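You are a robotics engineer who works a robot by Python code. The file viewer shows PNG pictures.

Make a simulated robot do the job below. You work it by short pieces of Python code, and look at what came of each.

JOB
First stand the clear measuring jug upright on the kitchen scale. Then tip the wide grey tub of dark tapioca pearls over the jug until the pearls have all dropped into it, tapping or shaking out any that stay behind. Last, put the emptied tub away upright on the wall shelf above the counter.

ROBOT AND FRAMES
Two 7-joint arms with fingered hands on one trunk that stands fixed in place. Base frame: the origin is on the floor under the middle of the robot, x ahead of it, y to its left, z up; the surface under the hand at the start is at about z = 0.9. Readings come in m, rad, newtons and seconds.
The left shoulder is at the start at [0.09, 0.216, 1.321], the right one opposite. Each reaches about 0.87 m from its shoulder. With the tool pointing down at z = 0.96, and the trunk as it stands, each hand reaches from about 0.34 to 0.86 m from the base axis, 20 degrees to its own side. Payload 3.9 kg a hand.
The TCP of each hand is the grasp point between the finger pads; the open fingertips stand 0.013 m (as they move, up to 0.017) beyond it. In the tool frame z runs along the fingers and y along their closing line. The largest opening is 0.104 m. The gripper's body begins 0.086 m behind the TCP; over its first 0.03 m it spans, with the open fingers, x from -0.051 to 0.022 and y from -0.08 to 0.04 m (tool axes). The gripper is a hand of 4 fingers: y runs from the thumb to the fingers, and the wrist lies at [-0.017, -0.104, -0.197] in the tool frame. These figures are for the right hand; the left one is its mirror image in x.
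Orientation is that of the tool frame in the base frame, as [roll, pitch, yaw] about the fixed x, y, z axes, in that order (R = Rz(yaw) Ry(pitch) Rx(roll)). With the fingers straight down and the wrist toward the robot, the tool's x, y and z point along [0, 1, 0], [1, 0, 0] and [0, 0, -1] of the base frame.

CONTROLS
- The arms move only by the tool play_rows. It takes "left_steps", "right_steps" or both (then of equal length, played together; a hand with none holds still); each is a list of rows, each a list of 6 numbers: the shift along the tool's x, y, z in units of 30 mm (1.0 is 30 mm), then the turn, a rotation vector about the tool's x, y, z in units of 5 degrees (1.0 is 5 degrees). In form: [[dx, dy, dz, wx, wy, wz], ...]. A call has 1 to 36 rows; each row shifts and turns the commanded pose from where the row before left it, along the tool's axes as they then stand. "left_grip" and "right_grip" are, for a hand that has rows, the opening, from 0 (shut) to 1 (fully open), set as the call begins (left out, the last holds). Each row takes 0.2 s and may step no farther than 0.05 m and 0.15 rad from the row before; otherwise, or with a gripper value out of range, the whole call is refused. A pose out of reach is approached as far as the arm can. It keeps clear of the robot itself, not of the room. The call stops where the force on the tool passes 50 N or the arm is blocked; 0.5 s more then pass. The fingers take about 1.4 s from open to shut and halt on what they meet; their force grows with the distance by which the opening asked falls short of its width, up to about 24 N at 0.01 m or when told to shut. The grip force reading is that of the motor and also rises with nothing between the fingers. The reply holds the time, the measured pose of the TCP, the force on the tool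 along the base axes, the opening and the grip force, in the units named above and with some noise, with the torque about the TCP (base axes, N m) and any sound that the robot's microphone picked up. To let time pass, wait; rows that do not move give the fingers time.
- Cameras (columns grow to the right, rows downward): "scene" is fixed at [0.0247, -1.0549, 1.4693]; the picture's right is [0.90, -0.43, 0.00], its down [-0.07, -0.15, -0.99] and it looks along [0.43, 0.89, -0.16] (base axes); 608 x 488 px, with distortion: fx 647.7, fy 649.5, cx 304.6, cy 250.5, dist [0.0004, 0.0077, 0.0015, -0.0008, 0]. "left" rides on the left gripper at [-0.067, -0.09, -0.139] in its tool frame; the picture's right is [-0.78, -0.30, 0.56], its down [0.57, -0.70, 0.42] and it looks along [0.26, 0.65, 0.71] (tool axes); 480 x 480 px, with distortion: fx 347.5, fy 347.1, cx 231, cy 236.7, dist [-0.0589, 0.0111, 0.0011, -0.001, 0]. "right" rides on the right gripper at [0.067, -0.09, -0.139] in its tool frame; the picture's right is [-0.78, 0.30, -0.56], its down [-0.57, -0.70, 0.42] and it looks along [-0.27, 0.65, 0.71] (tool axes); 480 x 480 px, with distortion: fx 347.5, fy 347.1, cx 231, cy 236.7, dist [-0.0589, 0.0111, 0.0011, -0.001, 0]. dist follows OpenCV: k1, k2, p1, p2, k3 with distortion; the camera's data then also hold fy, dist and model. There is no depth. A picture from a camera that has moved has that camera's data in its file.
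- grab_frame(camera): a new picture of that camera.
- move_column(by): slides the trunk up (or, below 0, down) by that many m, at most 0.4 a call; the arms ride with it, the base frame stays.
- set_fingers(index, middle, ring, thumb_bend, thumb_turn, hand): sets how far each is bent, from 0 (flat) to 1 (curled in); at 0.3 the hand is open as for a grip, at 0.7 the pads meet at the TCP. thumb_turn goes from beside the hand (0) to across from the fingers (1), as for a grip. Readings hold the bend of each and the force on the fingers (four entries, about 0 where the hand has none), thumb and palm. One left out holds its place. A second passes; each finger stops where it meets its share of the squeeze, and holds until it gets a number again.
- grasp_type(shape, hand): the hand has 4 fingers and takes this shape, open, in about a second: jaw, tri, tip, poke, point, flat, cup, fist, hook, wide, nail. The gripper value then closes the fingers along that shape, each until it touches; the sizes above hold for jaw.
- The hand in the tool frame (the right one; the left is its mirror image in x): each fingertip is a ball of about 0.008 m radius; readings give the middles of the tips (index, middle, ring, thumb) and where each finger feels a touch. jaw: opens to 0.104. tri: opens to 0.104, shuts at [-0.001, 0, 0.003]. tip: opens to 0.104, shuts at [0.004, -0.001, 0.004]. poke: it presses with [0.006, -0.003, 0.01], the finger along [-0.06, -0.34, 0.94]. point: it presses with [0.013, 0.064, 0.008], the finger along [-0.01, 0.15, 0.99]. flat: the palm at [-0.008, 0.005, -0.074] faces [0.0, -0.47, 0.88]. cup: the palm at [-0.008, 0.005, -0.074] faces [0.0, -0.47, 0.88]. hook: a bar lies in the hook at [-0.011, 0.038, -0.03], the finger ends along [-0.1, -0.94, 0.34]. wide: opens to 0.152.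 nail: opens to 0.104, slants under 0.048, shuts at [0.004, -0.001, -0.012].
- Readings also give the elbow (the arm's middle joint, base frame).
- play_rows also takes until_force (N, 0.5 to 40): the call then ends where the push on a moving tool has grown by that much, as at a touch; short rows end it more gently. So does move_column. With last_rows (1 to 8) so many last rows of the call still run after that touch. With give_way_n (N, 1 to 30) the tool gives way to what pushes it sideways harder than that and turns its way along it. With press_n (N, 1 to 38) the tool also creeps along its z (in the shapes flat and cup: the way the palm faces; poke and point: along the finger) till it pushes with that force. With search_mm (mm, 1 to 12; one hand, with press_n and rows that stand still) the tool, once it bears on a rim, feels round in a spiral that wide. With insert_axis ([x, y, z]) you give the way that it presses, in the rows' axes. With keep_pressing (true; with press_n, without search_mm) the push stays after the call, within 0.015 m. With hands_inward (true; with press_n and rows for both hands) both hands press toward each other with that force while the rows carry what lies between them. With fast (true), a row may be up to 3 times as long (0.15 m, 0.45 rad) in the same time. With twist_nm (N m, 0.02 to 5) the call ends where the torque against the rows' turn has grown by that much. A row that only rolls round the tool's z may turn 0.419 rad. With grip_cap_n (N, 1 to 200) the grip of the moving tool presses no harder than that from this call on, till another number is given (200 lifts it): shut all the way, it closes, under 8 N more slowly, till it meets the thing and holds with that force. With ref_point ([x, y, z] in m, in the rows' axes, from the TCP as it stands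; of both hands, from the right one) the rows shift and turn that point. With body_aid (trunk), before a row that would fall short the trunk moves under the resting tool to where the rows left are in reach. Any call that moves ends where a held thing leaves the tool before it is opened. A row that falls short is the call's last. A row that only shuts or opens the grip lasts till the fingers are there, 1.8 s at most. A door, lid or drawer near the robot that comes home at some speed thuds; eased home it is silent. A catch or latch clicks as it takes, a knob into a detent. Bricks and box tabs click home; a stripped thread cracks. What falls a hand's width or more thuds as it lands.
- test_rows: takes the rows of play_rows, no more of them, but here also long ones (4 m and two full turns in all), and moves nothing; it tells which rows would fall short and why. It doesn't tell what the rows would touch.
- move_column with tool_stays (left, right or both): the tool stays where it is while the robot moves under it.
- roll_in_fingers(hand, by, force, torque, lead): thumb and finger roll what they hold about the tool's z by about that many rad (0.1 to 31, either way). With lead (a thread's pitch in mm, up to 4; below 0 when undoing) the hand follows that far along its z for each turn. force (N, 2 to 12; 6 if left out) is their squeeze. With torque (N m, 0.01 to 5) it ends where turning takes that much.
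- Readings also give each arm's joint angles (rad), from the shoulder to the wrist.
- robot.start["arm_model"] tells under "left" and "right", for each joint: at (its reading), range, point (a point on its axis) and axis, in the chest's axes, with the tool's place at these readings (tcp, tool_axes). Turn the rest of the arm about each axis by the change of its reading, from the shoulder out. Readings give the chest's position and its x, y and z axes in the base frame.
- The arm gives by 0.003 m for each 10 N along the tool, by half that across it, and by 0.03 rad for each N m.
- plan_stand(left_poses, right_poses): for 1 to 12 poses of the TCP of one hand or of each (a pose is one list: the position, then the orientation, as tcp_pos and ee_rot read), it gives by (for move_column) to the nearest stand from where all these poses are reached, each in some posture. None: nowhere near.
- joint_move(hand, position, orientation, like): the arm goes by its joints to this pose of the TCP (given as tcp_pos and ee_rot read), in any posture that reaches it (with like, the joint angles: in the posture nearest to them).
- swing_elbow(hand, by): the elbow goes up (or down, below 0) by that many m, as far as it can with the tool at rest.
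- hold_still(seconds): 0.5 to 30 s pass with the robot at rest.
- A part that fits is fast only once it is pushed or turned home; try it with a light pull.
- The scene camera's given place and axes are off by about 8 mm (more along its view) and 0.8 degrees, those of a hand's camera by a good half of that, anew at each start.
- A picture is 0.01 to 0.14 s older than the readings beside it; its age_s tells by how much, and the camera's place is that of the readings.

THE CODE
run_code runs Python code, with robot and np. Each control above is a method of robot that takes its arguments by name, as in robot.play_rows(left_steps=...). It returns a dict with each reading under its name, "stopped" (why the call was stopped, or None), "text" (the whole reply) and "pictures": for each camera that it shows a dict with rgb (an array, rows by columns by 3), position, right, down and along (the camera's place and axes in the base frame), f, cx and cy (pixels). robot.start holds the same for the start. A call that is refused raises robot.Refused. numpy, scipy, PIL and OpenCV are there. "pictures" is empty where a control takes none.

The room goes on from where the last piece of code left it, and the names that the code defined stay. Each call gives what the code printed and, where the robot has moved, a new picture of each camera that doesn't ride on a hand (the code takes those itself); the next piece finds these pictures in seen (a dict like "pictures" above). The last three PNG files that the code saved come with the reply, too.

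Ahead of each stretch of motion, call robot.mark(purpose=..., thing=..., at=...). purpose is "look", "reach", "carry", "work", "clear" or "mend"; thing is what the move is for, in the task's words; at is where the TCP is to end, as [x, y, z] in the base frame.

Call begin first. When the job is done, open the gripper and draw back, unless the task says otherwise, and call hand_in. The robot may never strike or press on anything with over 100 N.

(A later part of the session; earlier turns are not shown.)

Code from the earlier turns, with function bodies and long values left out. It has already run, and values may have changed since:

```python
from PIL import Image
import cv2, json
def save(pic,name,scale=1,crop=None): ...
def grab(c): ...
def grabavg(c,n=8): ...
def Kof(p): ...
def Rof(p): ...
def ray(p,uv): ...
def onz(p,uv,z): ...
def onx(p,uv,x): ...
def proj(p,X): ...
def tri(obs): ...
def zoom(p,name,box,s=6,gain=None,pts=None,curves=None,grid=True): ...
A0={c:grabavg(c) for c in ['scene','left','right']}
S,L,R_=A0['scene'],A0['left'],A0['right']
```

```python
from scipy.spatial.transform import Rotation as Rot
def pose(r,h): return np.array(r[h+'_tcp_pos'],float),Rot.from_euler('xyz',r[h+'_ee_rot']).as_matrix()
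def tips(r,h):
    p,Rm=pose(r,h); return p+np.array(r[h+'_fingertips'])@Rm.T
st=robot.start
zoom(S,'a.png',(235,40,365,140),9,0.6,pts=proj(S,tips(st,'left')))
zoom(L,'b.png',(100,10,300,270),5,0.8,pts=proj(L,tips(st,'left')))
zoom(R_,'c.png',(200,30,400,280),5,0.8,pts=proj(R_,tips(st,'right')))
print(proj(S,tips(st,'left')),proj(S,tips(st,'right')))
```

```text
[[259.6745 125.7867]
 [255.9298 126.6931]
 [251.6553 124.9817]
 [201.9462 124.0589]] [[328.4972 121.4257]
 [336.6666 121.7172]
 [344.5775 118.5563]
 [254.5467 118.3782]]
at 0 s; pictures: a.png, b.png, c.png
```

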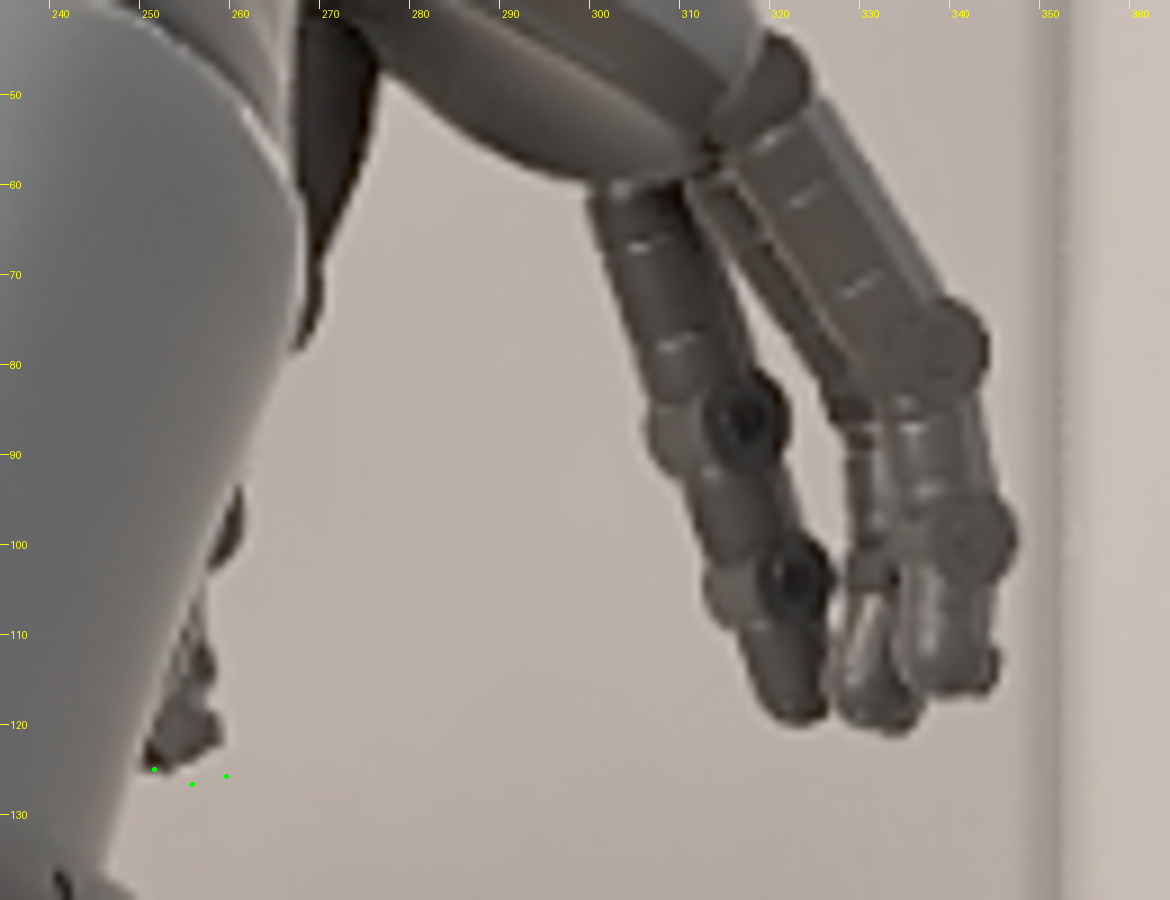

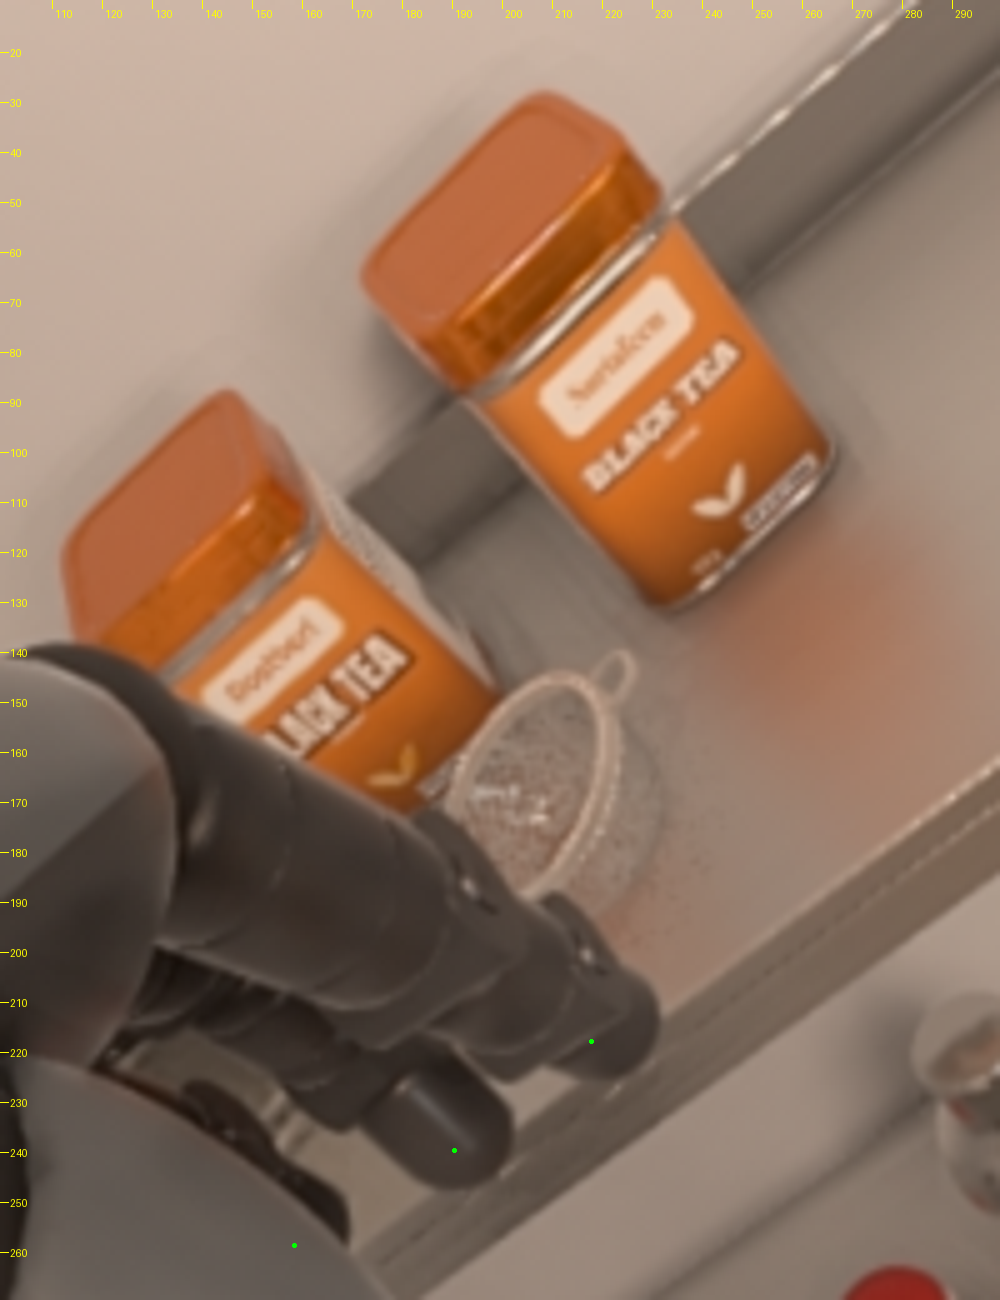

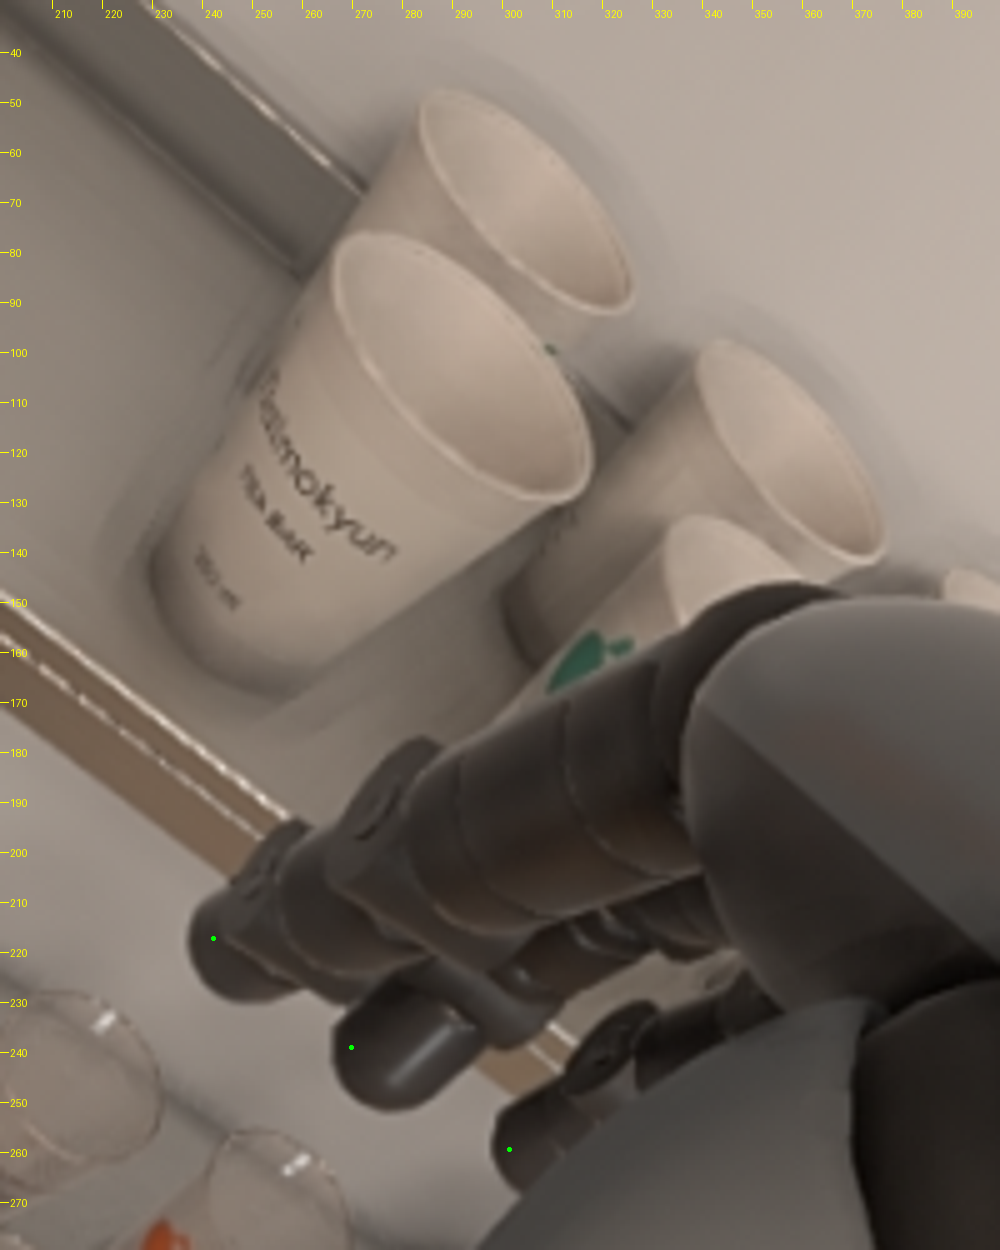

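```python
from scipy.optimize import least_squares
def Z(box,s,pts): return np.array([[box[0]+x/s-.5,box[1]+y/s-.5] for x,y in pts])
def corr(p,d):
    q=dict(p); Rm=Rof(p); Rn=Rot.from_rotvec(d[3:]).as_matrix().T@Rm
    q['position']=np.array(p['position'])+Rm.T@d[:3]; q['right'],q['down'],q['along']=Rn; return q
CAM={'S':('scene',S),'L':('left',L),'R':('right',R_)}
tl,tr=tips(st,'left'),tips(st,'right')
known=[('S',tr[0],(322.6,116.2),1),('S',tr[1],(332.0,116.9),1),('S',tr[2],(339.5,112.8),1),('S',tl[0],(255.5,120.5),1.5),
 ('L',tl[0],(220.1,213.9),2),('L',tl[1],(190.5,235.5),2),('R',tr[0],(248.9,218.1),2),('R',tr[1],(277.9,239.5),2),('R',tr[2],(309.5,258.1),2)]
sa=(110,260);lb=(240,180);sc=(260,120);lt=(100,10);rt=(200,30)
PT={'jigtop':[('S',(337.7,365.7)),('L',(394.3,265.5))],'jigbot':[('S',(336.8,404.8)),('L',(402.8,280.8))],
 'shtop':[('S',(365.9,289.3)),('L',(292.8,218.8))],'logo':[('S',(280.6,401.3)),('L',(424.8,338))],
 'lever':[('S',(192.8,370.2)),('L',(356.3,461.5))],
 'leaf1':[('S',Z(sc,4,[(527,297)])[0]),('L',Z(lt,5,[(727,512)])[0])],
 'lab1':[('S',Z(sc,4,[(530,190)])[0]),('L',Z(lt,5,[(615,357)])[0])],
 'leaf2':[('S',Z(sc,4,[(408,283)])[0]),('L',Z(lt,5,[(400,785)])[0])],
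 'teabar':[('S',Z(sc,4,[(1096,311)])[0]),('R',Z(rt,5,[(275,515)])[0])],
 'ml':[('S',Z(sc,4,[(1096,393)])[0]),('R',Z(rt,5,[(217,581)])[0])],
 'j750':[('S',Z((370,320),7,[(178,381)])[0]),('R',Z((10,105),7,[(312,534)])[0])],
 'j500':[('S',Z((370,320),7,[(178,471)])[0]),('R',Z((10,105),7,[(297,580)])[0])],
 'j250':[('S',Z((370,320),7,[(179,568)])[0]),('R',Z((10,105),7,[(280,627)])[0])],
 'scoopc':[('S',Z(sa,4.5,[(1112,878)])[0]),('R',Z((0,225),5,[(297,372)])[0])],
 'scoopd':[('S',Z(sa,4.5,[(1238,800)])[0]),('R',Z((0,225),5,[(382,212)])[0])],
}
ra=(95,185);scc=(425,385)
CI={'tubrim':([.778,-.198,.999,.065],[('R',Z(ra,6.5,[(275,83),(200,103),(150,150),(129,215),(140,290),(180,355),(250,412),(340,440),(430,425),(490,365),(507,295),(490,215),(440,145),(360,100)])),
   ('S',Z(scc,8,[(113,185),(150,135),(240,98),(360,85),(500,103),(620,142),(710,190),(748,245),(720,290),(520,335),(320,318),(190,275),(135,230)])),
   ('L',Z((340,90),7,[(975,138),(900,178),(845,235),(820,310),(835,380),(880,440),(970,480)]))]),
 'tubbot':([.778,-.198,.9,.06],[('R',Z(ra,6.5,[(78,320),(88,390),(130,455),(200,498),(270,508),(340,490)])),('S',Z(scc,8,[(127,560),(160,603),(250,650),(340,675),(650,650),(700,600)])),('L',Z((340,90),7,[(860,535),(900,580),(965,618)]))]),
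 'jugin':([.785,.025,.91,.045],[('L',Z((340,90),7,[(316,905),(345,830),(440,778),(540,798),(588,870),(560,950),(440,1002),(350,972)])),('R',Z((10,105),7,[(151,540),(185,478),(260,451),(360,478),(418,560),(395,632),(330,660),(215,642),(165,585)])),('S',Z((370,320),7,[(142,603),(165,590),(205,577),(297,577),(325,583),(361,596),(392,613),(403,635),(343,675),(233,676),(175,664),(145,638)]))]),
 'jugrim':([.785,.025,1.06,.058],[('S',Z((370,320),7,[(482,182),(455,145),(400,122),(300,110),(200,112),(207,224),(290,232),(370,229),(450,212),(120,195)])),('R',Z((10,105),7,[(295,423),(380,452),(220,378),(182,330),(430,143),(530,215),(575,290)])),('L',Z((340,90),7,[(213,535),(400,478),(480,485),(545,530),(543,720),(480,778),(330,835),(250,850),(140,700),(155,620)]))]),
 'cup1':([.68,-.36,1.03,.045],[('S',Z(scc,8,[(338,380),(380,325),(530,300),(700,333),(800,385),(836,435),(790,492),(660,515),(500,492),(390,445)])),('R',Z(ra,6.5,[(553,710),(580,630),(655,594),(740,625),(790,720),(775,810),(690,860),(600,820)]))]),
 'cup2':([.78,-.33,1.03,.045],[('S',Z(scc,8,[(865,210),(910,170),(1030,157),(1180,178),(1290,225),(1333,280),(1290,325),(1170,342),(990,310),(900,265)])),('R',Z(ra,6.5,[(683,370),(705,305),(760,281),(830,305),(893,410),(865,480),(800,502),(715,450)]))]),
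 'cup1b':([.68,-.36,.9,.03],[('R',Z(ra,6.5,[(420,830),(440,885),(500,922),(545,912),(435,775)]))]),
 'pcup':([.72,-.25,1.43,.045],[('R',Z(rt,5,[(335,285),(372,235),(470,268),(560,365),(592,455),(545,500),(450,460),(365,365)])),('S',Z(sc,4,[(1033,156),(1291,158),(1160,160)]))]),
}
# lines along y: (x,z)
LI={'shelf_top':([.68,1.32],[('S',Z(sc,4,[(400,350),(900,450),(1380,542)])),('L',Z((340,90),7,[(0,295),(390,2)])),('L',Z(lt,5,[(660,1015),(995,765)])),('R',Z(rt,5,[(5,597),(285,815)])),('R',Z((10,105),7,[(945,2),(1255,255)]))]),
 'shelf_bot':([.68,1.28],[('S',Z(sc,4,[(360,412),(860,524),(1385,640)])),('L',Z((340,90),7,[(0,455),(622,2)])),('R',Z((10,105),7,[(725,2),(1255,402)]))]),
 'wall':([.9,.9],[('S',Z((370,320),7,[(400,385),(660,522),(1100,755)])),('L',Z((340,90),7,[(0,722),(400,433),(975,32)])),('R',Z((10,105),7,[(165,2),(660,365),(1255,795)]))]),
 'shelf_back':([.88,1.32],[('S',Z(sc,4,[(680,318),(830,334)])),('L',Z(lt,5,[(755,295),(995,70)])),('R',Z(rt,5,[(10,28),(295,280)]))]),
}
def circ(c,n=180):
    t=np.linspace(0,2*np.pi,n+1); return np.stack([c[0]+c[3]*np.cos(t),c[1]+c[3]*np.sin(t),np.full(n+1,c[2])],1)
def dpoly(P,q):
    a,b=P[:-1],P[1:]; ab=b-a; t=np.clip(((q[:,None]-a)*ab).sum(2)/((ab*ab).sum(1)+1e-12),0,1)
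    D=q[:,None]-(a+t[...,None]*ab); n=np.linalg.norm(D,axis=2); i=n.argmin(1); k=np.arange(len(q))
    return n[k,i]*np.sign(ab[i,0]*D[k,i,1]-ab[i,1]*D[k,i,0])
def BA(show=True):
    x0=[0.]*18
    for k,o in PT.items(): x0+=list(tri([(CAM[c][1],uv) for c,uv in o])[0])
    for k,(c,o) in CI.items(): x0+=list(c)
    for k,(c,o) in LI.items(): x0+=list(c)
    def unpack(x):
        D={'scene':x[:6],'left':x[6:12],'right':x[12:18]}; i=18; V={}
        for k in PT: V[k]=x[i:i+3]; i+=3
        for k in CI: V[k]=x[i:i+4]; i+=4
        for k in LI: V[k]=x[i:i+2]; i+=2
        return D,V
    def res(x):
        D,V=unpack(x); C={k:corr(p,D[n]) for k,(n,p) in CAM.items()}; r=[]
        r+=list(x[:3]/[.005,.005,.009])+list(x[3:6]/.009)
        for j in (6,12): r+=list(x[j:j+3]/.003)+list(x[j+3:j+6]/.005)
        for c,X,uv,s in known: r+=list((proj(C[c],X)[0]-uv)/s)
        for k,o in PT.items():
            for c,uv in o: r+=list((proj(C[c],V[k])[0]-uv)/0.7)
        for k,(c0,o) in CI.items():
            for c,q in o: r+=list(dpoly(proj(C[c],circ(V[k])),q)/0.8)
        for k,(c0,o) in LI.items():
            for c,q in o:
                for uv in q:
                    oo,d=ray(C[c],uv); n=np.array([d[2],-d[0]]); n/=np.linalg.norm(n)
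                    r.append(n@(V[k]-oo[[0,2]])/0.0025)
        r.append((V['tubbot'][2]-V['wall'][1])/.003); r.append((V['cup1b'][2]-V['wall'][1])/.002); r.append((V['wall'][1]-.9)/.01)
        r+=list((V['tubbot'][:2]-V['tubrim'][:2])/.0005)+list((V['jugin'][:2]-V['jugrim'][:2])/.0005)+list((V['cup1'][:2]-V['cup1b'][:2])/.0005)
        r.append((V['shelf_top'][1]-V['shelf_back'][1])/.002)
        return np.array(r)
    s=least_squares(res,np.array(x0),loss='soft_l1',x_scale=.01,max_nfev=40)
    D,V=unpack(s.x)
    if show:
        print('rms',np.sqrt(np.mean(s.fun**2)))
        for k in D: print(k,D[k])
        for k in V: print(k,V[k])
    return D,V
D,V=BA()
Sc,Lc,Rc=corr(S,D['scene']),corr(L,D['left']),corr(R_,D['right'])
```

```text
rms 3.7602822754952263
scene [ 0.0107  0.0003  0.0204 -0.0038 -0.0051  0.0075]
left [-0.0014  0.0021  0.002  -0.0011  0.0036  0.0005]
right [-0.0044 -0.0005 -0.0084  0.0006 -0.0001  0.0083]
jigtop [0.663  0.1151 0.9986]
jigbot [0.6624 0.1156 0.9121]
shtop [0.7899 0.215  1.1294]
logo [0.5439 0.1467 0.9301]
lever [0.4172 0.3587 0.9502]
leaf1 [0.8255 0.1659 1.352 ]
lab1 [0.8256 0.1641 1.4117]
leaf2 [0.8256 0.2948 1.3519]
teabar [ 0.8132 -0.2651  1.3652]
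ml [ 0.8085 -0.2715  1.3409]
j750 [0.7361 0.0071 1.0043]
j500 [0.7372 0.0076 0.977 ]
j250 [0.7388 0.0086 0.947 ]
scoopc [ 0.5618 -0.1377  0.9364]
scoopd [ 0.6283 -0.127   0.9497]
tubrim [ 0.7805 -0.1912  0.9956  0.0684]
tubbot [ 0.7804 -0.1908  0.9137  0.0621]
jugin [0.7852 0.0301 0.912  0.0402]
jugrim [0.7852 0.0302 1.0542 0.0579]
cup1 [ 0.6714 -0.3608  1.0445  0.0434]
cup2 [ 0.8105 -0.3494  1.0434  0.0428]
cup1b [ 0.6715 -0.3609  0.9131  0.0317]
pcup [ 0.8075 -0.2485  1.4219  0.0518]
shelf_top [0.6971 1.3315]
shelf_bot [0.6955 1.2999]
wall [0.9429 0.9127]
shelf_back [0.9569 1.3316]
at 0 s; pictures: none, as the robot has not moved
```

```python
for k in ['teabar','ml']: PT.pop(k,None)
CI['pcup']=([.74,-.2,1.43,.045],[('R',Z(rt,5,[(335,285),(372,235),(470,268),(560,365),(592,455),(545,500),(450,460),(365,365)])),('S',Z(sc,4,[(823,152),(930,158),(930,149)]))])
D,V=BA()
Sc,Lc,Rc=corr(S,D['scene']),corr(L,D['left']),corr(R_,D['right'])
C={'S':Sc,'L':Lc,'R':Rc}
for k,o in PT.items(): print(k,[np.round(proj(C[c],V[k])[0]-uv,1) for c,uv in o])
for k,(c0,o) in CI.items(): print(k,[np.round(dpoly(proj(C[c],circ(V[k])),q),1) for c,q in o])
for c,X,uv,s in known: print(c,np.round(proj(C[c],X)[0]-uv,1))
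for k,(c0,o) in LI.items():
    rr=[]
    for c,q in o:
        for uv in q:
            oo,d=ray(C[c],uv); n=np.array([d[2],-d[0]]); n/=np.linalg.norm(n); rr.append((c,round(n@(V[k]-oo[[0,2]])*1000,1)))
    print(k,rr)
```

```text
rms 0.563313025085086
scene [ 0.0063  0.0009 -0.0031 -0.0074 -0.0006  0.006 ]
left [-0.0009  0.0016  0.0024 -0.0036  0.0014  0.0007]
right [-0.004  -0.0005  0.0003 -0.0006 -0.0021  0.0054]
jigtop [0.6676 0.1162 0.9873]
jigbot [0.6672 0.1169 0.8986]
shtop [0.7967 0.2176 1.1205]
logo [0.5464 0.1483 0.9172]
lever [0.4173 0.3638 0.9373]
leaf1 [0.8318 0.1672 1.3476]
lab1 [0.8318 0.1652 1.408 ]
leaf2 [0.8323 0.298  1.3472]
j750 [0.7419 0.0057 0.9935]
j500 [0.7433 0.0064 0.9655]
j250 [0.7451 0.0075 0.9347]
scoopc [ 0.5668 -0.1397  0.923 ]
scoopd [ 0.6336 -0.1289  0.9371]
tubrim [ 0.7883 -0.1942  0.9836  0.0693]
tubbot [ 0.7884 -0.194   0.9     0.063 ]
jugin [0.7922 0.0297 0.8986 0.0408]
jugrim [0.7921 0.0299 1.0438 0.0586]
cup1 [ 0.6787 -0.3649  1.033   0.0442]
cup2 [ 0.8206 -0.354   1.032   0.0438]
cup1b [ 0.6787 -0.3649  0.9006  0.0321]
pcup [ 0.7607 -0.2399  1.4377  0.0453]
shelf_top [0.6981 1.329 ]
shelf_bot [0.697  1.2969]
wall [0.9515 0.9002]
shelf_back [0.9543 1.3291]
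jigtop [array([-0.3,  0.1]), array([-0.1, -0.3])]
jigbot [array([ 0.2, -0.1]), array([0. , 0.2])]
shtop [array([-0.6,  0.3]), array([-0.1, -0.5])]
logo [array([-0.3,  0.1]), array([-0. , -0.2])]
lever [array([ 0.3, -0. ]), array([0. , 0.2])]
leaf1 [array([ 0.1, -0.1]), array([0. , 0.1])]
lab1 [array([ 0.3, -0.5]), array([0.1, 0.3])]
leaf2 [array([ 0.3, -0.4]), array([0.1, 0.3])]
j750 [array([-0.1,  0.1]), array([ 0.1, -0.1])]
j500 [array([ 0.1, -0. ]), array([-0.1,  0. ])]
j250 [array([ 0.1, -0.1]), array([-0.1,  0.1])]
scoopc [array([-0.4,  0.1]), array([ 0.3, -0.2])]
scoopd [array([ 0.6, -0.2]), array([-0.5,  0.4])]
tubrim [array([ 0.2,  0. , -0.1,  0. ,  0.2,  0.2,  0.4,  0.5,  0.4, -0.2, -0.1,
        0.4,  0.7,  0. ]), array([-0. , -0.6, -0. ,  0.4, -0.1, -0.8, -0.4,  0.3, -0.2, -0.8, -0.2,
        0.3, -0.1]), array([-0.5,  0.4,  0.6, -0.1, -0.7, -0.1, -0.3])]
tubbot [array([-0.4, -0.5, -0.2, -0.4, -0.6, -0.3]), array([ 1.3,  1.3,  0.5, -0. , -0.9,  0.3]), array([ 1.4,  0.1, -0.4])]
jugin [array([-0. ,  0.2,  0.4, -0. ,  0.1,  0.1, -0.2, -0.3]), array([ 0.2, -0.2,  0.1,  0.2, -0.2,  0.1, -0. ,  0.8,  0. ]), array([-0.2, -0.4, -0.1, -0. , -0.1, -0.2,  0.2,  0.1, -0.3, -0.3,  0.3,
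       -0.6])]
jugrim [array([ 1. ,  1. ,  1.1,  0.4,  0.1, -0.1, -0. ,  0. ,  0.5, -0.8]), array([-0.1,  0.3,  0.3, -0.2,  0. , -0.7, -0.9]), array([ 0.5, -1. , -0. , -0.3, -0.1, -0.3,  0.6,  3.8, -0.5, -0.6])]
cup1 [array([ 0.2,  0.3,  0.1, -0.4, -0.3,  0.3,  0.2,  0. , -0.3, -0.2]), array([-0.1, -0.3, -0. ,  0.4, -0.3, -0.4,  0.1,  0.2])]
cup2 [array([-0.1,  0.1, -0.1,  0.1,  0. , -0.1, -0. ,  0.2,  0. , -0.2]), array([ 0.2, -0.2, -0.1,  0.2,  0.3, -0.6,  0.2,  0.4])]
cup1b [array([-0.2, -0.3,  0.1,  0.1,  0.2])]
pcup [array([-0. , -0.7,  0.8,  0.6, -0.1, -0.7,  0.6,  0.5]), array([0.1, 0.4, 0.2])]
S [ 1. -0.]
S [-0.3 -0.5]
S [-0.   0.4]
S [0.8 0.5]
L [-1.4 -0.2]
L [0.4 0.2]
R [ 0.4 -0.4]
R [-0.9 -0.1]
R [-1.1  1.5]
shelf_top [('S', np.float64(3.1)), ('S', np.float64(-0.8)), ('S', np.float64(-1.7)), ('L', np.float64(-0.0)), ('L', np.float64(-0.1)), ('L', np.float64(0.7)), ('L', np.float64(0.0)), ('R', np.float64(-0.1)), ('R', np.float64(0.3)), ('R', np.float64(0.4)), ('R', np.float64(-1.3))]
shelf_bot [('S', np.float64(-0.8)), ('S', np.float64(-0.1)), ('S', np.float64(0.8)), ('L', np.float64(0.1)), ('L', np.float64(-0.6)), ('R', np.float64(0.0)), ('R', np.float64(0.5))]
wall [('S', np.float64(-1.1)), ('S', np.float64(-0.5)), ('S', np.float64(0.2)), ('L', np.float64(-0.4)), ('L', np.float64(1.2)), ('L', np.float64(-1.1)), ('R', np.float64(2.8)), ('R', np.float64(0.3)), ('R', np.float64(-1.0))]
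shelf_back [('S', np.float64(-0.8)), ('S', np.float64(1.3)), ('L', np.float64(-1.6)), ('L', np.float64(3.3)), ('R', np.float64(0.0)), ('R', np.float64(-0.9))]
at 0 s; pictures: none, as the robot has not moved
```

```python
print('scale L',[onz(Lc,uv,0.917).round(3) for uv in Z(lb,4,[(575,690),(600,655),(850,518),(900,530),(958,590),(835,1130),(890,1168),(958,1153)])])
print('scale S',[onz(Sc,uv,0.917).round(3) for uv in Z(sa,4.5,[(325,672),(420,792),(450,797),(625,760),(730,580),(870,697),(410,710),(446,757)])])
def fitc(obs,c0,fixz=None):
    def res(c):
        r=[]
        for p,q in obs: r+=list(dpoly(proj(p,circ(c)),np.array(q)))
        if fixz is not None: r.append((c[2]-fixz)*1e4)
        return r
    s=least_squares(res,c0,x_scale=.01); return s.x,np.sqrt(np.mean(s.fun**2))
print('bowl',fitc([(Sc,Z(sa,4.5,[(626,765),(680,712),(790,692),(890,715),(924,760),(880,808),(770,828),(670,808)])),(Rc,Z((0,225),5,[(2,292),(55,340),(82,420),(60,510),(2,568)]))],[.5,-.05,.95,.06]))
print('pearl edge')
q=Z(ra,6.5,[(150,200),(210,172),(280,180),(350,228),(400,295),(425,360)])
for z in [.91,.915,.92,.925,.93,.935,.94]:
    print(z,[round(float(np.linalg.norm(onz(Rc,uv,z)[:2]-V['tubrim'][:2])),3) for uv in q])
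print('handle top outer',tri([(Sc,Z((370,320),7,[(555,315)])[0]),(Rc,Z((10,105),7,[(685,440)])[0]),(Lc,Z((340,90),7,[(575,440)])[0])]))
print('handle bottom',tri([(Rc,Z((10,105),7,[(600,608)])[0]),(Lc,Z((340,90),7,[(612,612)])[0])]))
print('spout',onz(Rc,Z((10,105),7,[(122,180)])[0],1.044))
print('kettle',fitc([(Sc,Z(sa,4.5,[(358,490),(400,540),(520,562),(640,535),(685,480)])),(Lc,Z(lb,4,[(215,778),(290,768),(455,930),(440,1070),(310,1163),(215,1140)]))],[.5,.42,.91,.08]))
print('kettle knob',onx(Sc,Z(sa,4.5,[(505,72)])[0],.51))
print('kettle handle',tri([(Sc,Z(sa,4.5,[(592,215)])[0]),(Lc,Z(lb,4,[(370,810)])[0])]))
print('scoop end',tri([(Sc,Z(sa,4.5,[(1315,928)])[0]),(Rc,Z((0,225),5,[(525,365)])[0])]))
print('scoop tip',onz(Rc,(5,255),.91))
print('tin corners',[onz(Lc,uv,1.329).round(3) for uv in Z(lt,5,[(665,610),(835,460),(600,850)])])
print('front counter edge',onz(Rc,(0,456),.9),onz(Sc,Z(sa,4.5,[(95,495)])[0],.9))
print('bracket',onx(Sc,Z(sc,4,[(1000,775)])[0],.95),onx(Sc,Z(sc,4,[(487,605)])[0],.95))
def ortho(p,z,name,xr=(.3,1.0),yr=(.55,-.55),res=0.001):
    xs=np.arange(xr[1],xr[0],-res); ys=np.arange(yr[0],yr[1],-res)
    Y,X=np.meshgrid(ys,xs); uv=proj(p,np.stack([X.ravel(),Y.ravel(),np.full(X.size,z)],1)).astype(np.float32)
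    return cv2.remap(np.clip(p['rgb'],0,255).astype(np.uint8),uv[:,0].reshape(X.shape),uv[:,1].reshape(X.shape),cv2.INTER_CUBIC)
a=ortho(Lc,.905,'');b=ortho(Rc,.905,'')
m=a.copy(); m[:,550:]=b[:,550:]
m=(255*(m/255)**.7).astype(np.uint8)
for i in range(0,700,100): cv2.line(m,(0,i),(1100,i),(255,255,0),1); cv2.putText(m,'%.1f'%(1-i/1000),(2,i+12),0,.4,(255,255,0))
for j in range(50,1100,100): cv2.line(m,(j,0),(j,700),(255,255,0),1); cv2.putText(m,'%.1f'%(.55-j/1000),(j+2,12),0,.4,(255,255,0))
Image.fromarray(m).save('a.png')
```

```text
scale L [array([0.56 , 0.227, 0.917]), array([0.569, 0.208, 0.917]), array([0.567, 0.078, 0.917]), array([0.551, 0.065, 0.917]), array([0.518, 0.062, 0.917]), array([0.365, 0.231, 0.917]), array([0.347, 0.22 , 0.917]), array([0.343, 0.195, 0.917])]
scale S [array([0.347, 0.205, 0.917]), array([0.35 , 0.065, 0.917]), array([0.36 , 0.055, 0.917]), array([0.439, 0.056, 0.917]), array([0.558, 0.225, 0.917]), array([0.561, 0.067, 0.917]), array([0.37 , 0.147, 0.917]), array([0.37 , 0.093, 0.917])]
bowl (array([ 0.4666, -0.0434,  0.9537,  0.0602]), np.float64(0.3374862277435404))
pearl edge
0.91 [0.067, 0.074, 0.075, 0.07, 0.068, 0.069]
0.915 [0.066, 0.071, 0.072, 0.067, 0.064, 0.067]
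0.92 [0.065, 0.068, 0.068, 0.063, 0.061, 0.064]
0.925 [0.063, 0.066, 0.065, 0.059, 0.058, 0.062]
0.93 [0.062, 0.064, 0.062, 0.056, 0.055, 0.06]
0.935 [0.062, 0.061, 0.058, 0.052, 0.052, 0.058]
0.94 [0.061, 0.059, 0.055, 0.048, 0.049, 0.056]
handle top outer (array([ 0.826 , -0.0592,  1.0209]), [0.0013, 0.0027, 0.0035])
handle bottom (array([ 0.8269, -0.059 ,  0.9251]), [0.0002, 0.0002])
spout [0.7694 0.0953 1.044 ]
kettle (array([0.5204, 0.427 , 0.901 , 0.0924]), np.float64(0.7139880619169282))
kettle knob [0.51   0.414  1.1451]
kettle handle (array([0.5154, 0.299 , 1.0922]), [0.001, 0.001])
scoop end (array([ 0.6146, -0.2119,  0.926 ]), [0.0009, 0.0009])
scoop tip [ 0.5905 -0.0077  0.91  ]
tin corners [array([0.841, 0.201, 1.329]), array([0.845, 0.133, 1.329]), array([0.768, 0.253, 1.329])]
front counter edge [ 0.306  -0.2086  0.9   ] [0.3045 0.5397 0.9   ]
bracket [ 0.95   -0.0926  1.1202] [0.95   0.391  1.1199]
at 0 s; pictures: a.png
```

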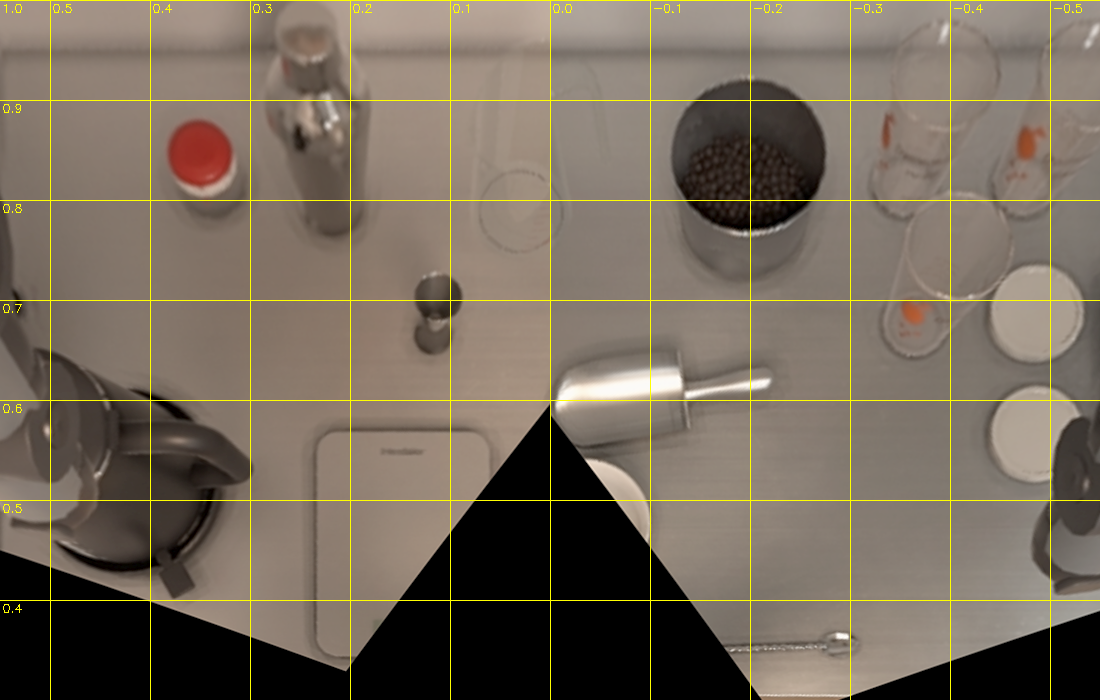

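```python
AM=robot.start['arm_model']
def fk(h,q,chest=np.array([0.0007,-0.0002,1.2968]),full=False):
    m=AM[h]; Rm=np.eye(3); t=np.zeros(3); P=[];Ax=[]
    for i in range(7):
        a=np.array(m['axis'][i]); a=a/np.linalg.norm(a); p=np.array(m['point'][i])
        P.append(Rm@p+t+chest); Ax.append(Rm@a)
        th=q[i]-m['at'][i]; K=np.array([[0,-a[2],a[1]],[a[2],0,-a[0]],[-a[1],a[0],0]])
        Ri=np.eye(3)+np.sin(th)*K+(1-np.cos(th))*K@K
        t=t+Rm@(p-Ri@p); Rm=Rm@Ri
    pos=Rm@np.array(m['tcp'])+t+chest; Rt=Rm@np.array(m['tool_axes']).T
    return (pos,Rt,np.array(P),np.array(Ax)) if full else (pos,Rt)
def ik(h,pos,Rt,q0,dz=0,it=60,center=0.15):
    rg=np.array(AM[h]['range']); mid=rg.mean(1); half=(rg[:,1]-rg[:,0])/2; q=np.array(q0,float); ch=np.array([0.0007,-0.0002,1.2968+dz])
    for k in range(it):
        p,Rm,P,Ax=fk(h,q,ch,True)
        e=np.r_[pos-p,0.25*Rot.from_matrix(Rt@Rm.T).as_rotvec()]
        J=np.r_[np.cross(Ax,p-P).T,0.25*Ax.T]
        Ji=J.T@np.linalg.inv(J@J.T+2e-5*np.eye(6))
        u=(q-mid)/half
        dq=Ji@e+(np.eye(7)-Ji@J)@(-center*u**5 if k<it-8 else 0*u)
        n=np.abs(dq).max()
        if n>.25: dq*=.25/n
        q=np.clip(q+dq,rg[:,0]+.01,rg[:,1]-.01)
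    p,Rm,P,Ax=fk(h,q,ch,True)
    err=np.linalg.norm(np.r_[pos-p,0.25*Rot.from_matrix(Rt@Rm.T).as_rotvec()])
    return q,err,np.minimum(q-rg[:,0],rg[:,1]-q).min(),P
def ori(h,yaw,pitch,roll=0):
    a,b=np.radians([yaw,pitch]); z=np.array([np.cos(a)*np.cos(b),np.sin(a)*np.cos(b),-np.sin(b)])
    y=np.array([np.sin(a),-np.cos(a),0])*(1 if h=='right' else -1)
    return np.stack([np.cross(y,z),y,z],1)@Rot.from_euler('z',roll,degrees=True).as_matrix()
def slerp(Ra,Rb,s): return Rot.from_rotvec(s*Rot.from_matrix(Rb@Ra.T).as_rotvec()).as_matrix()@Ra
def follow(h,q,poses,dz=0,n=6):
    p0,R0=fk(h,q,np.array([0.0007,-0.0002,1.2968+dz])); out=[]
    for p1,R1 in poses:
        for s in np.linspace(0,1,n+1)[1:]:
            q,e,m,P=ik(h,p0+(p1-p0)*s,slerp(R0,R1,s),q,dz,it=22)
        p0,R0=p1,R1; out.append((q,e,m,P))
    return out
qL=np.array(st['left_joint angles']);qR=np.array(st['right_joint angles'])
print(fk('left',qL),fk('right',qR))
JUG=np.array([.792,.030]);TUB=np.array([.788,-.194]);SC=np.array([.478,.144])
for yaw in (-10,-25,-40):
  for pitch in (25,45):
    o=follow('left',qL,[(np.array([.58,.12,1.2]),ori('left',yaw,pitch)),(np.r_[JUG,1.01],ori('left',yaw,pitch)),(np.r_[SC,1.03],ori('left',yaw-10,pitch))])
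    print('L',yaw,pitch,[(q.round(1).tolist(),round(e,3),round(m,2),P[3].round(2).tolist()) for q,e,m,P in o[1:]])
for yaw in (0,15,30,45):
  for pitch in (20,45):
    o=follow('right',qR,[(np.array([.58,-.22,1.2]),ori('right',yaw,pitch)),(np.r_[TUB,.955],ori('right',yaw,pitch)),(np.array([.79,-.04,1.329+.055]),ori('right',yaw,pitch))])
    print('R',yaw,pitch,[(q.round(1).tolist(),round(e,3),round(m,2),P[3].round(2).tolist()) for q,e,m,P in o[1:]])
```

```text
(array([0.4678, 0.2192, 1.5087]), array([[-0.0008,  1.    ,  0.0003],
       [ 1.    ,  0.0008, -0.001 ],
       [-0.001 ,  0.0003, -1.    ]])) (array([ 0.4065, -0.2277,  1.5042]), array([[ 0.0002,  1.    , -0.0008],
       [ 1.    , -0.0002, -0.0009],
       [-0.0009, -0.0008, -1.    ]]))
L -10 25 [([1.6, 0.1, -2.0, 0.6, -2.3, 1.1, 0.1], np.float64(0.0), np.float64(0.46), [0.37, 0.13, 1.27]), ([2.1, 0.3, -2.4, 2.2, -2.4, 1.6, 1.1], np.float64(0.0), np.float64(0.16), [0.35, 0.15, 1.43])]
L -10 45 [([1.6, 0.1, -1.9, 0.4, -2.1, 1.1, -0.5], np.float64(0.0), np.float64(0.38), [0.37, 0.13, 1.27]), ([1.9, 0.8, -2.1, 2.3, -2.4, 1.5, 0.4], np.float64(0.0), np.float64(0.25), [0.35, 0.3, 1.43])]
L -25 25 [([1.6, 0.2, -2.1, 0.9, -2.5, 0.9, 0.2], np.float64(0.0), np.float64(0.35), [0.38, 0.17, 1.31]), ([2.1, 0.3, -2.5, 2.3, -2.7, 1.5, 1.2], np.float64(0.0), np.float64(0.02), [0.35, 0.15, 1.43])]
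L -25 45 [([1.6, 0.3, -1.9, 0.8, -2.2, 0.9, -0.5], np.float64(0.0), np.float64(0.66), [0.38, 0.19, 1.31]), ([1.8, 1.1, -2.1, 2.4, -2.7, 1.4, 0.1], np.float64(0.0), np.float64(0.11), [0.31, 0.38, 1.41])]
L -40 25 [([1.6, 0.4, -2.0, 1.1, -2.8, 0.7, 0.3], np.float64(0.0), np.float64(0.05), [0.38, 0.22, 1.31]), ([2.2, -0.1, -2.6, 2.4, -2.9, 1.6, 1.6], np.float64(0.103), np.float64(0.01), [0.32, 0.06, 1.41])]
L -40 45 [([1.6, 0.5, -1.8, 0.9, -2.3, 0.7, -0.6], np.float64(0.0), np.float64(0.55), [0.38, 0.24, 1.31]), ([1.2, 1.5, -1.6, 2.5, -2.9, 1.1, -0.4], np.float64(0.012), np.float64(0.01), [0.22, 0.48, 1.34])]
R 0 20 [([1.4, 0.2, -2.2, 0.7, -2.5, 1.1, 0.4], np.float64(0.0), np.float64(0.4), [0.37, -0.2, 1.24]), ([2.1, 0.3, -1.9, 0.8, -2.1, 1.4, -0.3], np.float64(0.0), np.float64(0.6), [0.34, -0.16, 1.46])]
R 0 45 [([1.4, 0.4, -1.9, 0.6, -2.2, 1.1, -0.3], np.float64(0.0), np.float64(0.58), [0.38, -0.22, 1.27]), ([2.0, 0.1, -1.0, 0.0, -2.6, 1.5, -1.0], np.float64(0.012), np.float64(0.01), [0.33, -0.09, 1.43])]
R 15 20 [([1.5, 0.4, -2.2, 0.9, -2.7, 1.0, 0.5], np.float64(0.0), np.float64(0.18), [0.38, -0.23, 1.27]), ([2.1, 0.6, -1.8, 1.1, -2.1, 1.2, -0.3], np.float64(0.0), np.float64(0.73), [0.33, -0.22, 1.48])]
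R 15 45 [([1.5, 0.5, -1.9, 0.9, -2.3, 0.9, -0.3], np.float64(0.0), np.float64(0.54), [0.38, -0.27, 1.29]), ([2.1, 0.4, -1.7, 0.6, -1.9, 1.4, -1.0], np.float64(0.0), np.float64(0.55), [0.34, -0.18, 1.46])]
R 30 20 [([1.6, 0.3, -2.5, 1.0, -2.9, 0.8, 0.9], np.float64(0.007), np.float64(0.01), [0.38, -0.22, 1.3]), ([2.1, 0.8, -1.7, 1.2, -2.2, 1.0, -0.4], np.float64(0.0), np.float64(0.67), [0.33, -0.28, 1.48])]
R 30 45 [([1.4, 0.7, -1.8, 1.0, -2.5, 0.7, -0.5], np.float64(0.0), np.float64(0.36), [0.36, -0.32, 1.28]), ([2.0, 0.6, -1.6, 0.8, -1.8, 1.2, -1.1], np.float64(0.0), np.float64(0.79), [0.34, -0.24, 1.46])]
R 45 20 [([0.6, 0.5, -0.4, 0.9, -2.2, 0.0, -2.1], np.float64(0.0), np.float64(0.65), [0.26, -0.33, 1.09]), ([1.5, 0.8, -0.9, 1.3, -2.4, 0.9, -1.0], np.float64(0.0), np.float64(0.44), [0.35, -0.34, 1.35])]
R 45 45 [([1.1, 0.8, -1.4, 1.0, -2.5, 0.5, -1.0], np.float64(0.0), np.float64(0.34), [0.33, -0.36, 1.24]), ([1.9, 0.7, -1.4, 0.9, -1.8, 1.0, -1.4], np.float64(0.0), np.float64(0.88), [0.34, -0.28, 1.45])]
at 0 s; pictures: none, as the robot has not moved
```

```python
TR,TH=0.069,0.084
JR,JH=0.0586,0.144
ZS=0.917
def Rz(a): return Rot.from_euler('z',a,degrees=True).as_matrix()
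def pourpose(gam,phi,th,alpha,lip,d=0.028,u=-0.002):
    g=np.radians(gam); ax=np.array([-np.sin(g),np.cos(g),0])
    Rt=Rot.from_rotvec(ax*np.radians(alpha)).as_matrix()@Rz(gam-phi)
    lp=np.array([TR*np.cos(np.radians(phi)),TR*np.sin(np.radians(phi)),TH])
    return lip+Rt@(np.array([u,0,TH-d])-lp),Rt@ori('right',0,th)
th=25
o=follow('right',qR,[(np.array([.58,-.22,1.2]),ori('right',15,th)),(np.r_[TUB,.956],ori('right',15,th))]); qg=o[-1][0]
for dz in (0,0.1):
 for gam in (60,80,100,120):
  for phi in (50,70,90):
    g=np.radians(gam); lip=np.r_[SC-0.012*np.array([np.cos(g),np.sin(g)]),ZS+JH+0.025]
    ps=[(np.array([.62,-.12,1.1]),pourpose(gam,phi,th,0,lip)[1])]+[pourpose(gam,phi,th,a,lip) for a in (45,75,105,135)]
    o=follow('right',qg,ps,dz,n=3)
    print(dz,gam,phi,' | '.join('e%.3f m%.2f'%(e,m) for q,e,m,P in o),o[2][0].round(1),o[-1][0].round(1),o[-1][3][3].round(2),o[-1][3][5].round(2))
```

```text
0 60 50 e0.000 m0.44 | e0.000 m0.21 | e0.000 m0.08 | e0.039 m0.01 | e0.126 m0.01 [ 2.5 -0.3 -2.   1.2 -1.5  1.9 -0.8] [ 2.  -0.4 -2.   0.5 -2.3  2.  -2.3] [0.28 0.   1.34] [0.44 0.27 1.2 ]
0 60 70 e0.000 m0.35 | e0.008 m0.01 | e0.069 m0.01 | e0.102 m0.01 | e0.103 m0.01 [ 2.4 -0.4 -2.2  1.  -1.4  2.  -0.8] [ 2.1 -0.4 -2.1  0.8 -2.4  2.  -2.1] [0.28 0.01 1.35] [0.4  0.25 1.14]
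0 60 90 e0.000 m0.19 | e0.132 m0.01 | e0.171 m0.01 | e0.160 m0.01 | e0.101 m0.01 [ 2.2 -0.4 -2.5  0.8 -1.6  2.  -0.7] [ 2.1 -0.4 -2.2  1.  -2.6  2.  -1.9] [0.28 0.   1.34] [0.39 0.2  1.08]
0 80 50 e0.000 m0.13 | e0.000 m0.35 | e0.000 m0.26 | e0.000 m0.11 | e0.030 m0.01 [ 2.5 -0.1 -2.   1.6 -1.7  1.7 -0.7] [ 2.2 -0.4 -2.   1.  -2.2  2.  -2. ] [0.25 0.02 1.38] [0.31 0.27 1.15]
0 80 70 e0.000 m0.44 | e0.000 m0.15 | e0.000 m0.04 | e0.026 m0.01 | e0.037 m0.01 [ 2.5 -0.4 -2.1  1.4 -1.7  2.  -0.6] [ 2.2 -0.4 -2.   1.2 -2.4  2.  -1.8] [0.26 0.02 1.38] [0.3  0.22 1.11]
0 80 90 e0.000 m0.35 | e0.040 m0.01 | e0.096 m0.01 | e0.107 m0.01 | e0.066 m0.01 [ 2.3 -0.4 -2.3  1.1 -1.7  2.  -0.5] [ 2.2 -0.4 -2.2  1.3 -2.6  2.  -1.6] [0.26 0.01 1.37] [0.34 0.16 1.07]
0 100 50 e0.067 m0.01 | e0.000 m0.46 | e0.000 m0.41 | e0.000 m0.26 | e0.000 m0.06 [ 2.5  0.1 -2.   1.9 -2.1  1.6 -0.6] [ 2.5 -0.3 -2.   1.4 -2.2  1.8 -1.7] [0.23 0.02 1.43] [0.25 0.2  1.14]
0 100 70 e0.000 m0.13 | e0.000 m0.29 | e0.000 m0.16 | e0.000 m0.04 | e0.009 m0.01 [ 2.5 -0.2 -2.1  1.7 -2.   1.8 -0.4] [ 2.4 -0.4 -2.1  1.5 -2.5  2.  -1.5] [0.23 0.03 1.41] [0.27 0.15 1.09]
0 100 90 e0.000 m0.44 | e0.000 m0.07 | e0.038 m0.01 | e0.070 m0.01 | e0.050 m0.01 [ 2.4 -0.4 -2.2  1.4 -2.   2.  -0.3] [ 2.3 -0.4 -2.3  1.6 -2.7  2.  -1.3] [0.26 0.02 1.39] [0.32 0.1  1.06]
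0 120 50 e0.005 m0.01 | e0.028 m0.01 | e0.000 m0.36 | e0.000 m0.38 | e0.000 m0.16 [ 2.4  0.2 -2.   2.1 -2.5  1.4 -0.6] [ 2.5 -0.2 -2.   1.8 -2.4  1.7 -1.4] [0.22 0.01 1.46] [0.25 0.12 1.14]
0 120 70 e0.067 m0.01 | e0.000 m0.41 | e0.000 m0.24 | e0.000 m0.09 | e0.003 m0.01 [ 2.5 -0.2 -2.2  1.9 -2.3  1.7 -0.2] [ 2.5 -0.4 -2.2  1.8 -2.6  1.9 -1.2] [0.22 0.03 1.42] [0.28 0.07 1.08]
0 120 90 e0.000 m0.13 | e0.000 m0.18 | e0.001 m0.01 | e0.052 m0.01 | e0.071 m0.01 [ 2.3 -0.4 -2.3  1.6 -2.3  2.  -0.1] [ 2.3 -0.4 -2.4  1.7 -2.9  2.  -1. ] [0.25 0.02 1.39] [0.35 0.04 1.06]
0.1 60 50 e0.000 m0.35 | e0.000 m0.10 | e0.009 m0.01 | e0.102 m0.01 | e0.174 m0.01 [ 2.1 -0.4 -2.1  1.  -1.7  2.  -0.7] [ 1.6 -0.4 -2.   0.4 -2.7  2.  -2.2] [ 0.3  -0.02  1.35] [0.47 0.21 1.17]
0.1 60 70 e0.000 m0.38 | e0.066 m0.01 | e0.127 m0.01 | e0.157 m0.01 | e0.170 m0.01 [ 1.9 -0.4 -2.3  0.8 -1.8  2.  -0.7] [ 1.5 -0.4 -2.1  0.6 -2.9  2.  -2.1] [ 0.3  -0.03  1.33] [0.44 0.19 1.11]
0.1 60 90 e0.000 m0.22 | e0.178 m0.01 | e0.214 m0.01 | e0.201 m0.01 | e0.171 m0.01 [ 1.5 -0.4 -2.5  0.4 -2.3  2.  -0.8] [ 1.5 -0.4 -2.4  0.7 -2.9  2.  -2. ] [ 0.3  -0.04  1.32] [0.43 0.14 1.05]
0.1 80 50 e0.000 m0.06 | e0.000 m0.24 | e0.000 m0.11 | e0.017 m0.01 | e0.089 m0.01 [ 2.2 -0.3 -2.1  1.4 -1.9  1.8 -0.6] [ 1.8 -0.4 -2.   0.8 -2.6  2.  -2. ] [ 0.29 -0.01  1.38] [0.36 0.24 1.16]
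0.1 80 70 e0.000 m0.35 | e0.000 m0.02 | e0.048 m0.01 | e0.086 m0.01 | e0.084 m0.01 [ 2.  -0.4 -2.2  1.1 -2.   2.  -0.5] [ 1.7 -0.4 -2.2  1.  -2.8  2.  -1.9] [ 0.3  -0.02  1.38] [0.35 0.19 1.1 ]
0.1 80 90 e0.000 m0.38 | e0.092 m0.01 | e0.147 m0.01 | e0.151 m0.01 | e0.128 m0.01 [ 1.8 -0.4 -2.5  0.8 -2.1  2.  -0.5] [ 1.7 -0.4 -2.4  1.1 -2.9  2.  -1.7] [ 0.3  -0.02  1.36] [0.37 0.12 1.06]
0.1 100 50 e0.072 m0.01 | e0.000 m0.34 | e0.000 m0.23 | e0.000 m0.06 | e0.028 m0.01 [ 2.3 -0.2 -2.1  1.7 -2.1  1.6 -0.5] [ 2.  -0.4 -2.   1.3 -2.6  1.9 -1.8] [0.28 0.   1.43] [0.28 0.2  1.15]
0.1 100 70 e0.000 m0.06 | e0.000 m0.13 | e0.001 m0.01 | e0.033 m0.01 | e0.040 m0.01 [ 2.1 -0.4 -2.2  1.5 -2.2  1.9 -0.4] [ 1.9 -0.4 -2.2  1.3 -2.8  2.  -1.6] [ 0.29 -0.01  1.41] [0.29 0.14 1.1 ]
0.1 100 90 e0.000 m0.35 | e0.021 m0.01 | e0.091 m0.01 | e0.113 m0.01 | e0.128 m0.01 [ 1.9 -0.4 -2.4  1.1 -2.2  2.  -0.3] [ 1.8 -0.4 -2.5  1.3 -2.9  2.  -1.4] [ 0.3  -0.02  1.39] [0.36 0.07 1.06]
0.1 120 50 e0.182 m0.01 | e0.000 m0.21 | e0.000 m0.29 | e0.000 m0.13 | e0.007 m0.01 [ 2.3 -0.1 -2.2  1.9 -2.5  1.5 -0.4] [ 2.2 -0.4 -2.1  1.6 -2.6  1.8 -1.5] [0.27 0.01 1.47] [0.25 0.12 1.14]
0.1 120 70 e0.072 m0.01 | e0.000 m0.20 | e0.000 m0.07 | e0.006 m0.01 | e0.056 m0.01 [ 2.1 -0.3 -2.3  1.7 -2.5  1.8 -0.2] [ 2.  -0.4 -2.3  1.6 -2.9  2.  -1.3] [ 0.28 -0.    1.44] [0.3  0.07 1.1 ]
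0.1 120 90 e0.000 m0.06 | e0.000 m0.07 | e0.045 m0.01 | e0.088 m0.01 | e0.154 m0.01 [ 1.9 -0.4 -2.4  1.4 -2.5  2.  -0.1] [ 1.9 -0.4 -2.6  1.4 -2.9  2.  -1.1] [ 0.3  -0.02  1.4 ] [0.35 0.03 1.06]
at 0 s; pictures: none, as the robot has not moved
```

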